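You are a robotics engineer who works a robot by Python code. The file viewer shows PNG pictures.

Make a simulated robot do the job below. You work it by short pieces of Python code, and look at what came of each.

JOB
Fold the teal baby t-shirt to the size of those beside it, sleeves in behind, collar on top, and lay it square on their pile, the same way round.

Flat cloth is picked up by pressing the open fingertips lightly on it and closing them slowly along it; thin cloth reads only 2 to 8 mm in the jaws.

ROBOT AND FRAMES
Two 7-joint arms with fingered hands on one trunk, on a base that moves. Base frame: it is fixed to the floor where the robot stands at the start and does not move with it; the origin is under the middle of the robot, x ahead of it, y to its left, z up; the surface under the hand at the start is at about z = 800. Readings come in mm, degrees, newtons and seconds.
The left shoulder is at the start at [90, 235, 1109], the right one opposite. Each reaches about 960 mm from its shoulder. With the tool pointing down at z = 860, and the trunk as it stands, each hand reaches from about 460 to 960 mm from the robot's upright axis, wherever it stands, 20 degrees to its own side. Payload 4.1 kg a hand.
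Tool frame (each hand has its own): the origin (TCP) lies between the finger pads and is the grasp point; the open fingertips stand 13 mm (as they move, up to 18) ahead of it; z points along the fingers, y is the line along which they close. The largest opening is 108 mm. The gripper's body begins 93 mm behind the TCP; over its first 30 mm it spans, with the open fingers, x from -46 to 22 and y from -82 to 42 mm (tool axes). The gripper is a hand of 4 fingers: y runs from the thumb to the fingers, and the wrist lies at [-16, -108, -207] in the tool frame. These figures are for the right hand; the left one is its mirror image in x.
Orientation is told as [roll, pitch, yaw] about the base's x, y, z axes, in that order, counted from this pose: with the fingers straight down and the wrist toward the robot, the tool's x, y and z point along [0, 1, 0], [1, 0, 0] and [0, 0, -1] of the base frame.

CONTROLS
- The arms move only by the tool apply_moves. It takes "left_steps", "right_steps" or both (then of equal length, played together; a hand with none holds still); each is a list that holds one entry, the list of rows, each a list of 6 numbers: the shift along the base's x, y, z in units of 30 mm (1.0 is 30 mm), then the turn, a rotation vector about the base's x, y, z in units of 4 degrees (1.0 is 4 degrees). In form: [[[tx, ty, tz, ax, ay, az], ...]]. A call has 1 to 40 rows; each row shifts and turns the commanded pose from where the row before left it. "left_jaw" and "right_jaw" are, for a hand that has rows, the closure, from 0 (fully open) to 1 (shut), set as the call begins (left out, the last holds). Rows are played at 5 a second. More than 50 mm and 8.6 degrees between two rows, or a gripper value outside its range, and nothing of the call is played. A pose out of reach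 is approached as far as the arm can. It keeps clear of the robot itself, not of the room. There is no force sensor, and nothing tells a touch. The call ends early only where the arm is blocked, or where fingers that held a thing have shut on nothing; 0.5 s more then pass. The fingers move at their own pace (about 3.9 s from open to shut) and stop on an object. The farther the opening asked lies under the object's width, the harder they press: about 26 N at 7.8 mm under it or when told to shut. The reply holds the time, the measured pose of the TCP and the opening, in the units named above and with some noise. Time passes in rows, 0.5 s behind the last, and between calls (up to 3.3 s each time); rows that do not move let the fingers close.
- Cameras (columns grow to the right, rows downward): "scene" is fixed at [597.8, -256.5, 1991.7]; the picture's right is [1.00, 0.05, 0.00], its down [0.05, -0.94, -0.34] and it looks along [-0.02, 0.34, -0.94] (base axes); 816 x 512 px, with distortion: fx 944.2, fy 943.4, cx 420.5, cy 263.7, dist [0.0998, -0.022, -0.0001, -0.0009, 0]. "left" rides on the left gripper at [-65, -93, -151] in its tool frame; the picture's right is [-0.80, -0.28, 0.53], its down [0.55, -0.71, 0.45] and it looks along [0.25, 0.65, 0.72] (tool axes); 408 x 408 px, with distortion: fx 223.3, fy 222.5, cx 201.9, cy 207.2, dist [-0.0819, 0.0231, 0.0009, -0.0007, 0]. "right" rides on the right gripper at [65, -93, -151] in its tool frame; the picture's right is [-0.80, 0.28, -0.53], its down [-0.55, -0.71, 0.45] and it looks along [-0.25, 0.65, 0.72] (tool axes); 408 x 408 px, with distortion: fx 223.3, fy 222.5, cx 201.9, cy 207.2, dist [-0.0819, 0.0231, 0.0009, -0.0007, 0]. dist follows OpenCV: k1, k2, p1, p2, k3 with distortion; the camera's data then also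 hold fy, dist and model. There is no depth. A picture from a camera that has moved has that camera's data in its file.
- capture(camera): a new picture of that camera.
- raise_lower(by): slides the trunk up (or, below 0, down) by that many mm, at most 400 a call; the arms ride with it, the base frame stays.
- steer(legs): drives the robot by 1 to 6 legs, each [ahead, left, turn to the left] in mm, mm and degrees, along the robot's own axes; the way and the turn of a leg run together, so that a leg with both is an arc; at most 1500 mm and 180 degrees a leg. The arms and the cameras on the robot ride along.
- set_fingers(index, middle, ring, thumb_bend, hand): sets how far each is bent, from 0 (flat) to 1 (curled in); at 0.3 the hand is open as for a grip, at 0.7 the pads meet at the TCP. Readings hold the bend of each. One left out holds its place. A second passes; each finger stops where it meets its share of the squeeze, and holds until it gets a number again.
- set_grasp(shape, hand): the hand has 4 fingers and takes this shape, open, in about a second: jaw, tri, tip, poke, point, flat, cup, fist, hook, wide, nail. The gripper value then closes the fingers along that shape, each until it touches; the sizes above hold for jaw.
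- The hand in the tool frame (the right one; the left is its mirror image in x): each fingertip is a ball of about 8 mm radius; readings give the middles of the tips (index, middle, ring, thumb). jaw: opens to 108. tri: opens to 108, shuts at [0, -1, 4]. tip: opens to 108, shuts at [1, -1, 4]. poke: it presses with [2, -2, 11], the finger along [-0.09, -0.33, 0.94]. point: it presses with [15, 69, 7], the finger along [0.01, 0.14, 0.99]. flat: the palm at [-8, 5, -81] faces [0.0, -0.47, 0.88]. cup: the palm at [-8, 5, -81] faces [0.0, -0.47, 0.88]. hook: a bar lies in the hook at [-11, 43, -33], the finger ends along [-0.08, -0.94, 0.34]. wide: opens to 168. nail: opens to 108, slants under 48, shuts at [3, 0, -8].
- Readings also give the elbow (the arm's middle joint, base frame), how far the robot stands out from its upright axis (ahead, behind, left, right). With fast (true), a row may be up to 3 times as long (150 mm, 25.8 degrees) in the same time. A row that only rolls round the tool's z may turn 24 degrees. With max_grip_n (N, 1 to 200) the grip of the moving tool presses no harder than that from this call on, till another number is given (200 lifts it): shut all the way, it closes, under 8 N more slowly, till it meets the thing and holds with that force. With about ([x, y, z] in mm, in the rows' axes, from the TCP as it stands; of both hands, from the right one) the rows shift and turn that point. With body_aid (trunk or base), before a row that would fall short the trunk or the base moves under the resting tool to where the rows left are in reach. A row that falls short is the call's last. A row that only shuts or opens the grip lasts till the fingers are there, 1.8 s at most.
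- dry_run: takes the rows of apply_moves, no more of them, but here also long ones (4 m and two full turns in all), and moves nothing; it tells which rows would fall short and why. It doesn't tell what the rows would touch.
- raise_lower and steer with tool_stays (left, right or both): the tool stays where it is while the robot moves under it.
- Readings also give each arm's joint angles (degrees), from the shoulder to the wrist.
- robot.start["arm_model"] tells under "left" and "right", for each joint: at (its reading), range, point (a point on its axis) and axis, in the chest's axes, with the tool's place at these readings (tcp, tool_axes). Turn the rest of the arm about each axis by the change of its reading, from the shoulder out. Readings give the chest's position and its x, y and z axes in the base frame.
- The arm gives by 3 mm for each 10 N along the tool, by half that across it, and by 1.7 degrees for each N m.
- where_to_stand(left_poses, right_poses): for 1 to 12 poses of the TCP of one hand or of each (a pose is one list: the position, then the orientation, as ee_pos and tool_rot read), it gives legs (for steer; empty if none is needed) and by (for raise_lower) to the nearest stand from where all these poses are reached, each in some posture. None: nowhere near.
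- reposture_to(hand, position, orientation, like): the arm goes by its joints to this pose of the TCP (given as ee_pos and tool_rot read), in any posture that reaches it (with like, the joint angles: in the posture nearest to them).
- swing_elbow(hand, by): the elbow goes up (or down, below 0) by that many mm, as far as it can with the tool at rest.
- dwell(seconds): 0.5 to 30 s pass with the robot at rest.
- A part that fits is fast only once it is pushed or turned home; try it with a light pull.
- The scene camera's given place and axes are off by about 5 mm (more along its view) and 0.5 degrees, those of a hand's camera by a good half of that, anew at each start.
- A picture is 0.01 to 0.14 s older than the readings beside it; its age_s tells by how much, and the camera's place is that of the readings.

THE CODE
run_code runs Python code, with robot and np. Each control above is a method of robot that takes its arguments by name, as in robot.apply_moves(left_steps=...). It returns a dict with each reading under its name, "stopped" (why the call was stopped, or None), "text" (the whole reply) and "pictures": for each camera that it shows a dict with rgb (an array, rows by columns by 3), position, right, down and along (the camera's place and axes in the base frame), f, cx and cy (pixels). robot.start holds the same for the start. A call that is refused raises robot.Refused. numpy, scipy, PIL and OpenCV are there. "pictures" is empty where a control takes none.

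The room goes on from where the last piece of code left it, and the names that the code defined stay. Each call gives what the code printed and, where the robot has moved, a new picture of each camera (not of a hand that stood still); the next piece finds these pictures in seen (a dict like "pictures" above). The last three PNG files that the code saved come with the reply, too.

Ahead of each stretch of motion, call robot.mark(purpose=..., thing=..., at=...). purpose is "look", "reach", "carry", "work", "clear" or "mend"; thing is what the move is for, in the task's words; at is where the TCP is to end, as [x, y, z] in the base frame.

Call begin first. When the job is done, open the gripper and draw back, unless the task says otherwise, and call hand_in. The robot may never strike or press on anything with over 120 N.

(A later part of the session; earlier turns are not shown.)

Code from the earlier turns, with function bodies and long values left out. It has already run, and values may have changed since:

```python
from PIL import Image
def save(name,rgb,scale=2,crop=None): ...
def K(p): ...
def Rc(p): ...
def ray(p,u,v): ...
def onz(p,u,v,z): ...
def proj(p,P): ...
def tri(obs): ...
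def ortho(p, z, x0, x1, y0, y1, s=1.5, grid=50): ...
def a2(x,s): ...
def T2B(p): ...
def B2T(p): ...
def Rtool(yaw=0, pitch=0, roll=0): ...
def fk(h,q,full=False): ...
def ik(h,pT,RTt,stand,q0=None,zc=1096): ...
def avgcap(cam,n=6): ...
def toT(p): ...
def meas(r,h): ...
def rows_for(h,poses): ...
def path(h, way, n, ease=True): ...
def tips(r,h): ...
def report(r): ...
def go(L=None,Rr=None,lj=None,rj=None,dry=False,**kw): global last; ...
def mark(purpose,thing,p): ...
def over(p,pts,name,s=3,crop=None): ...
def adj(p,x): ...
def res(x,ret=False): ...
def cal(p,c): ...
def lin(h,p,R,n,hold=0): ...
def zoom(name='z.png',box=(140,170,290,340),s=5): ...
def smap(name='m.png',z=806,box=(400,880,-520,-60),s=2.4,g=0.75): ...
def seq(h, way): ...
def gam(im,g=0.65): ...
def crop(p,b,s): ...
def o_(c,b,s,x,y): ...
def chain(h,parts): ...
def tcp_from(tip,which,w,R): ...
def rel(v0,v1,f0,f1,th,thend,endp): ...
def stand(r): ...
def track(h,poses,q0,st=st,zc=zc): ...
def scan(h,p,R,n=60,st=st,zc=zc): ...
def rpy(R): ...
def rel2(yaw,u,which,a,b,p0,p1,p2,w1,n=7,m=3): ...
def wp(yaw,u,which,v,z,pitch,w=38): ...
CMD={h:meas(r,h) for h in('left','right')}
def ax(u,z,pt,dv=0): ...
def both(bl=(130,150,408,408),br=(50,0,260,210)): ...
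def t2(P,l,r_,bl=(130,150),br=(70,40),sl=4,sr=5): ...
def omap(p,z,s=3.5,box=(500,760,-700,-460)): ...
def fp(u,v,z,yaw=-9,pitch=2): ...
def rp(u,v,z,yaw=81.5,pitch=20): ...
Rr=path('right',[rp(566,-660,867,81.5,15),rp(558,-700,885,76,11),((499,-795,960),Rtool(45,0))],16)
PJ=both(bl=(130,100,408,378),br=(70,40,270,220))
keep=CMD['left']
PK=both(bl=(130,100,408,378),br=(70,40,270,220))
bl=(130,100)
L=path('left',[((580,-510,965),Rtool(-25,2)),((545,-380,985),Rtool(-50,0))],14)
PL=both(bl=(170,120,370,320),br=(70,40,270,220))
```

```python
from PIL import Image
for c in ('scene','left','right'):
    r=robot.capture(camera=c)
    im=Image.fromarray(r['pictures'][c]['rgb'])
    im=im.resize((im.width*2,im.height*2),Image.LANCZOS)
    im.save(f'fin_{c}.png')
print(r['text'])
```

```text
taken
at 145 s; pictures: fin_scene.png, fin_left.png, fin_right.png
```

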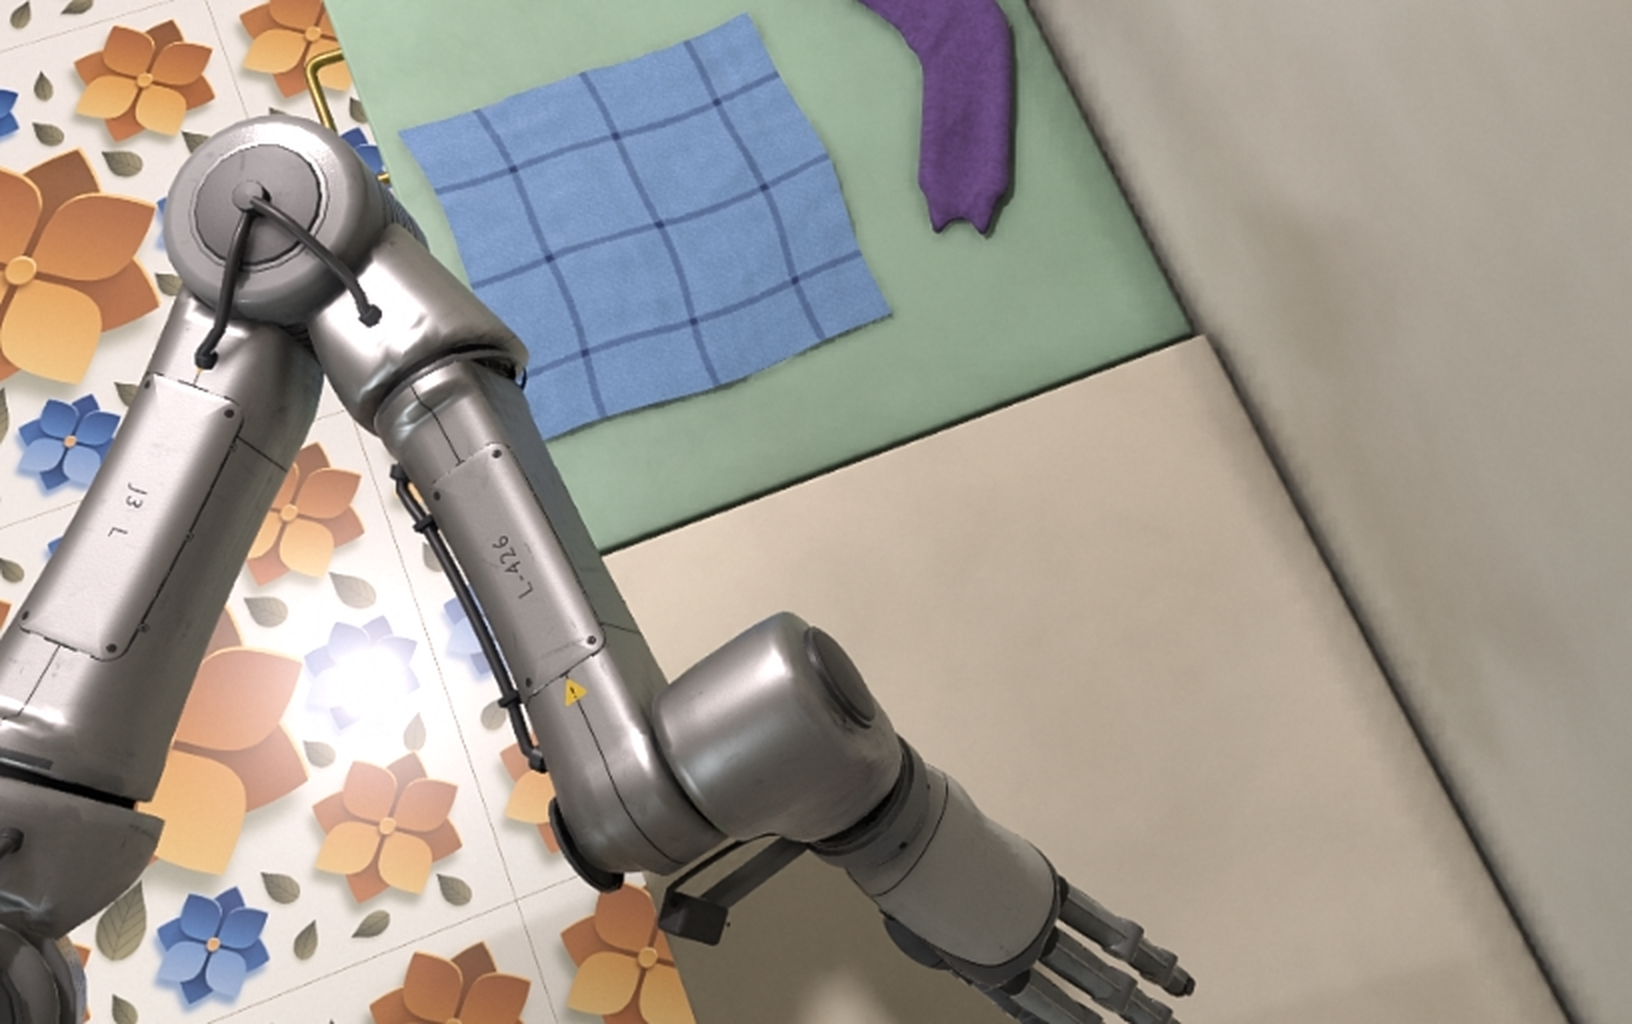

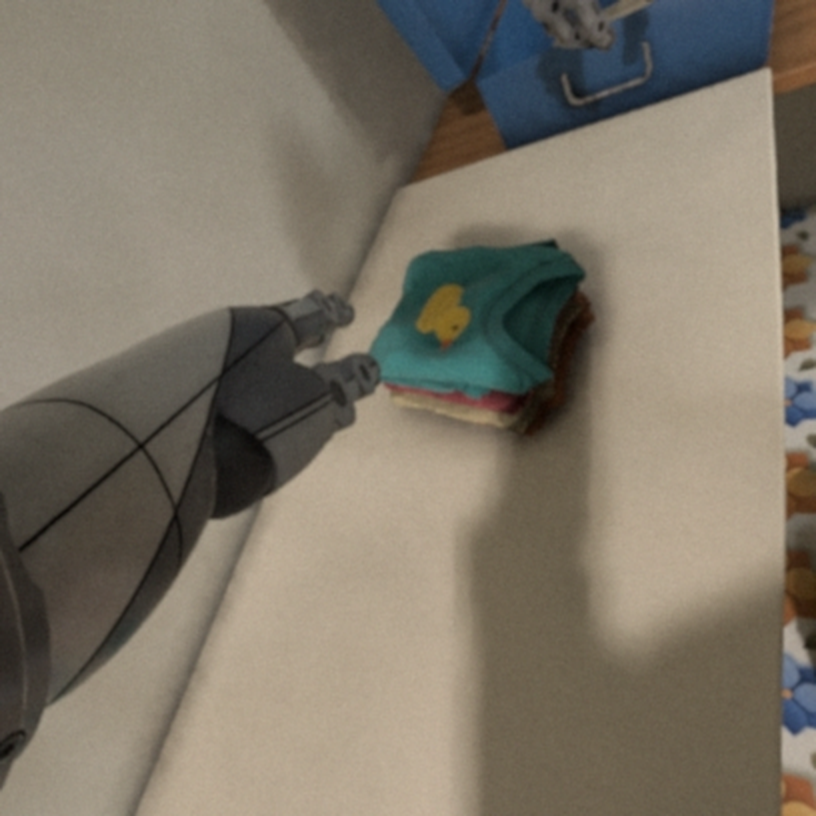

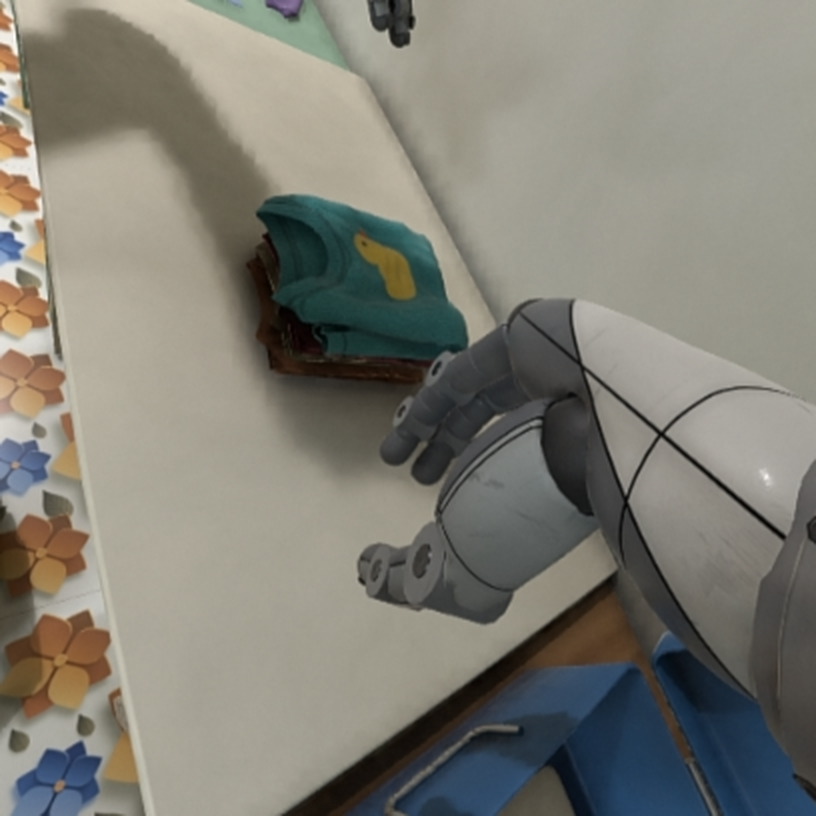

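```python
p=both((165,100,315,235),(105,80,255,205))
Image.fromarray(crop(p['left'],(165,100,315,235),7)).save('a.png'); Image.fromarray(crop(p['right'],(105,80,255,205),7)).save('b.png')
Image.fromarray(np.hstack([omap(p['left'],872),omap(p['right'],872)])).save('c.png')
print(CMD)
```

```text
left [0. 0. 0.]
right [0. 0. 0.]
{'left': (array([ 545., -380.,  985.]), array([[ 7.66044443e-01,  6.42787610e-01,  4.15017926e-18],
       [ 6.42787610e-01, -7.66044443e-01, -1.25853953e-18],
       [ 2.37024814e-18,  3.63178102e-18, -1.00000000e+00]])), 'right': (array([ 499., -795.,  960.]), array([[-7.07106781e-01,  7.07106781e-01, -6.41070206e-18],
       [ 7.07106781e-01,  7.07106781e-01,  2.65539974e-18],
       [ 6.41070206e-18, -2.65539974e-18, -1.00000000e+00]]))}
at 145 s; pictures: a.png, b.png, c.png
```

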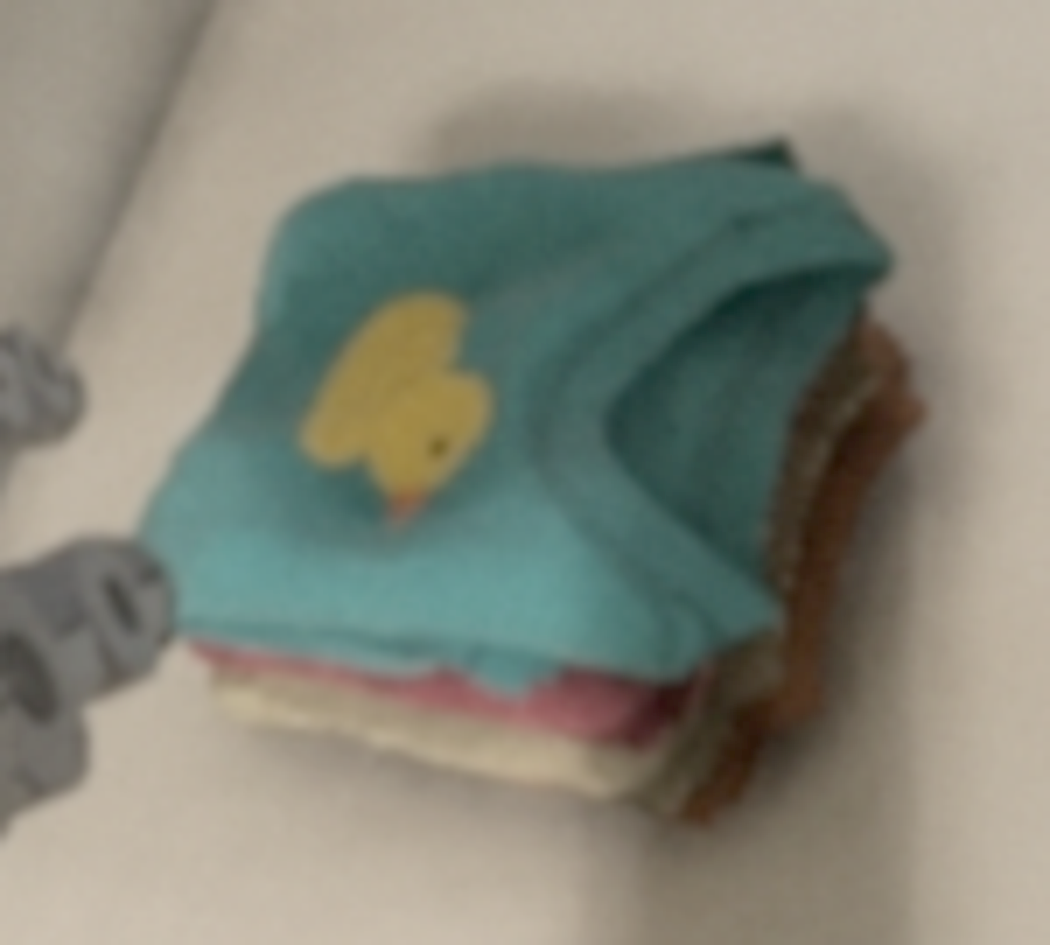

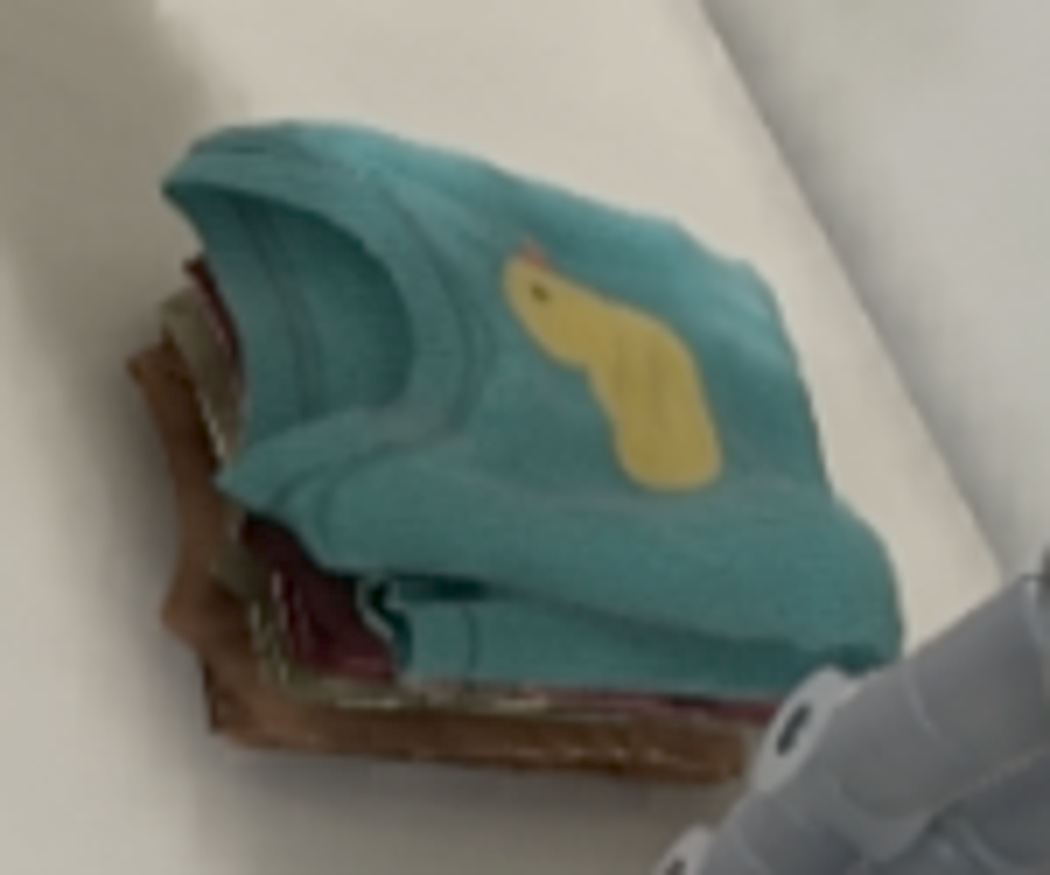

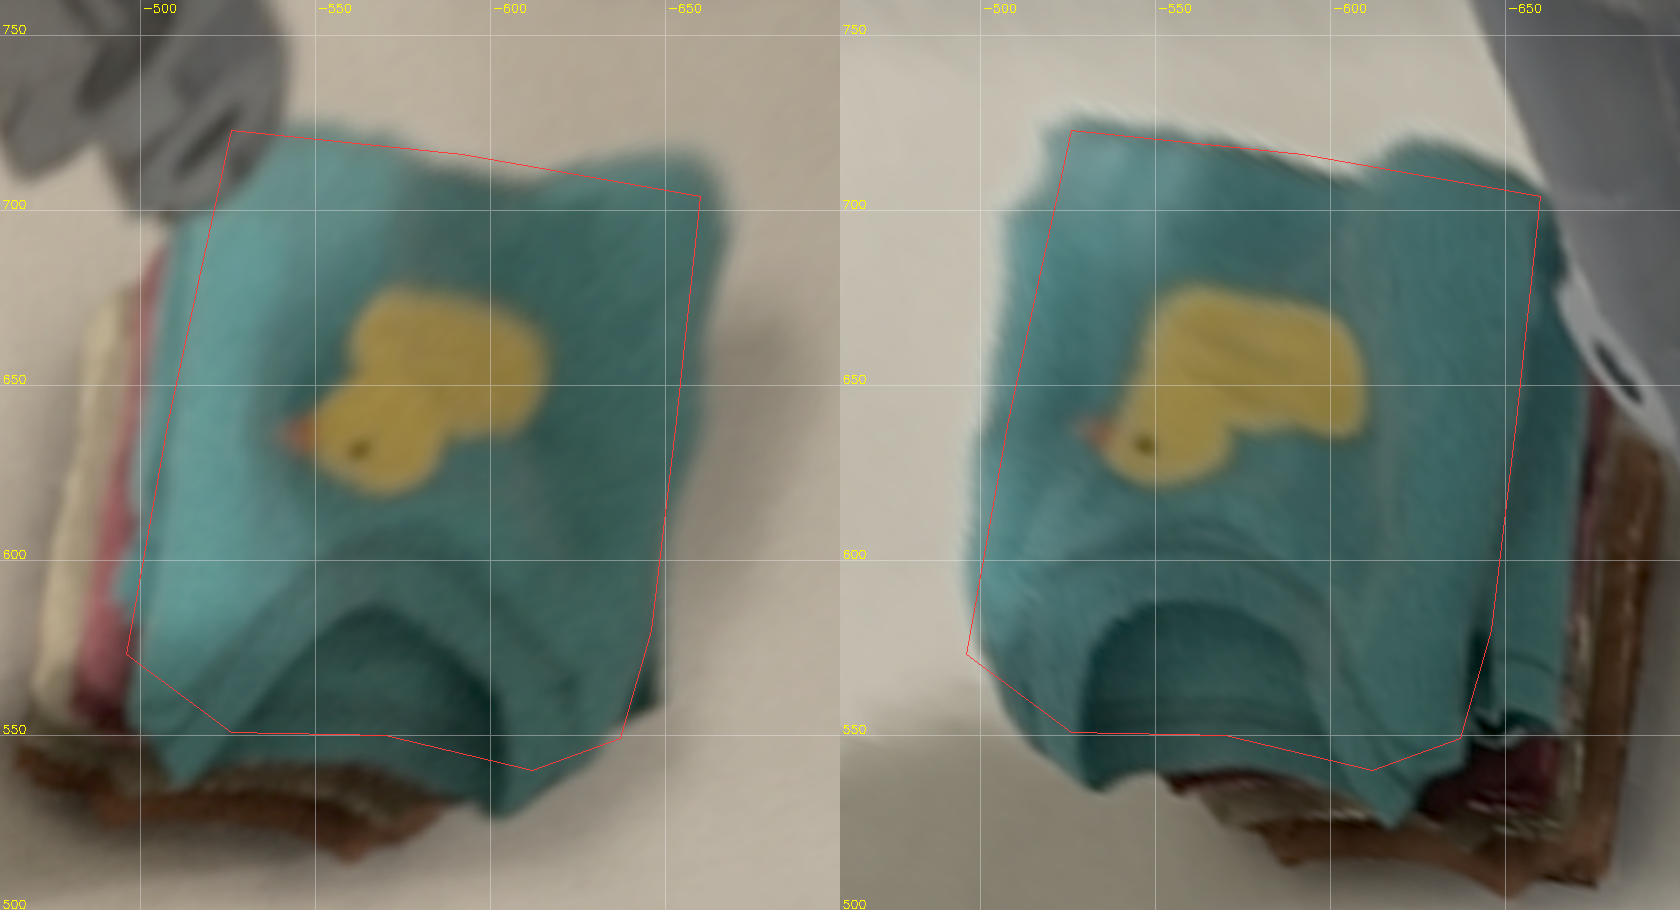

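```python
Lp=path('left',[((505,-350,1010),Rtool(-50,0))],10)
Rp=path('right',[((470,-795,1005),Rtool(45,0))],10)
go(Lp,Rp,dry=True)
mark('clear','teal baby t-shirt',(505,-350,1010))
r=robot.set_grasp(shape='jaw',hand='left')
r=go(Lp,Rp,lj=0,rj=0)
```

```text
every row is in reach
left fingertips at the last pose, as now bent (base frame): [[691.0, -161.0, 1037.0], [711.0, -145.0, 1031.0], [713.0, -120.0, 1036.0], [644.0, -141.0, 1040.0]]
right fingertips at the last pose, as now bent (base frame): [[761.0, -498.0, 1001.0], [779.0, -503.0, 1001.0], [796.0, -509.0, 1004.0], [753.0, -551.0, 1002.0]]
t 148.7 stopped None
left pos [ 501.8 -347.8 1010. ] err [-3.2  2.2  0. ] roterr [-0.2  0.4 -0.1] w 106.9 bend [0.3, 0.3, 0.3, 0.24] q [77.8, 78.2, -57.1, 142.7, 84.9, -60.3, 38.5]
   tips tool [[-7.4, 62.2, 4.1], [9.9, 61.9, 4.0], [27.1, 61.6, 0.1], [6.7, -61.5, 2.0]] 
   tips table [[536.0, -400.2, 1005.8], [549.1, -388.9, 1005.8], [562.1, -377.6, 1009.6], [467.5, -296.3, 1008.1]]
right pos [ 470.1 -795.  1005.1] err [0.1 0.  0.1] roterr [ 0.1 -0.4  0.1] w 105.7 bend [0.3, 0.3, 0.3, 0.3] q [78.0, 108.5, -65.8, 142.7, 104.4, -46.6, 9.4]
   tips tool [[9.1, 62.2, 3.7], [-10.6, 62.4, 3.5], [-28.3, 61.8, 0.5], [-7.0, -61.2, 1.6]] 
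   tips table [[507.6, -744.5, 1001.7], [521.7, -758.3, 1002.0], [533.8, -771.2, 1005.0], [431.9, -843.3, 1003.2]]
at 149 s; pictures: scene, right, left
```

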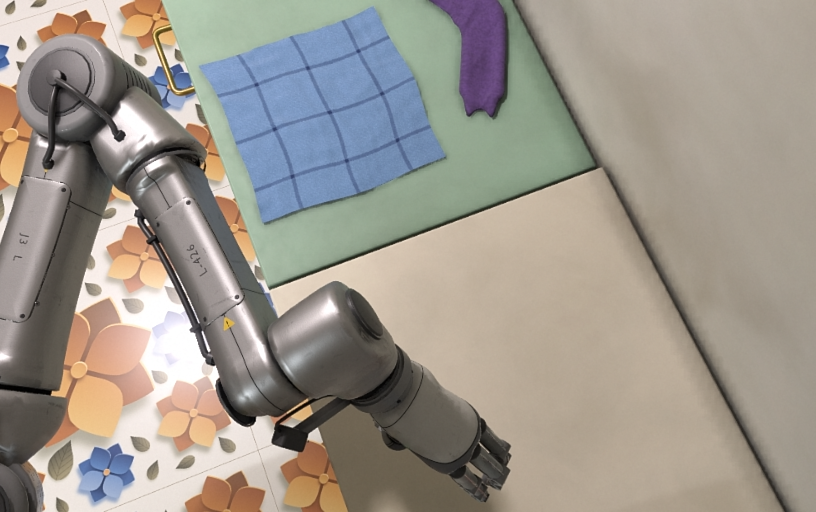

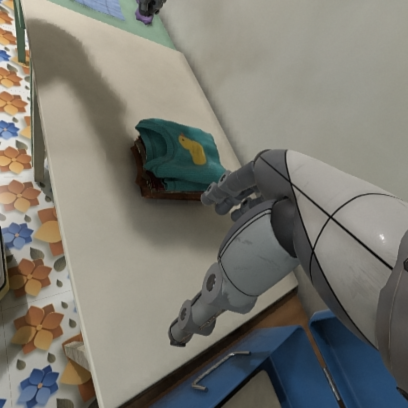

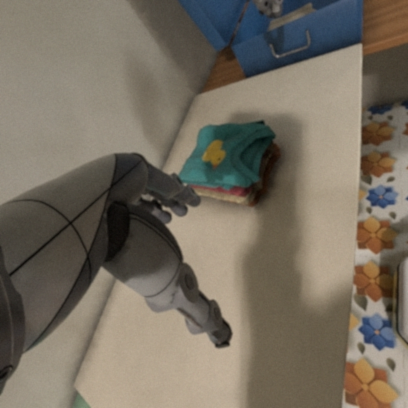

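Request:
hand_in()

```text
Handed in.
```

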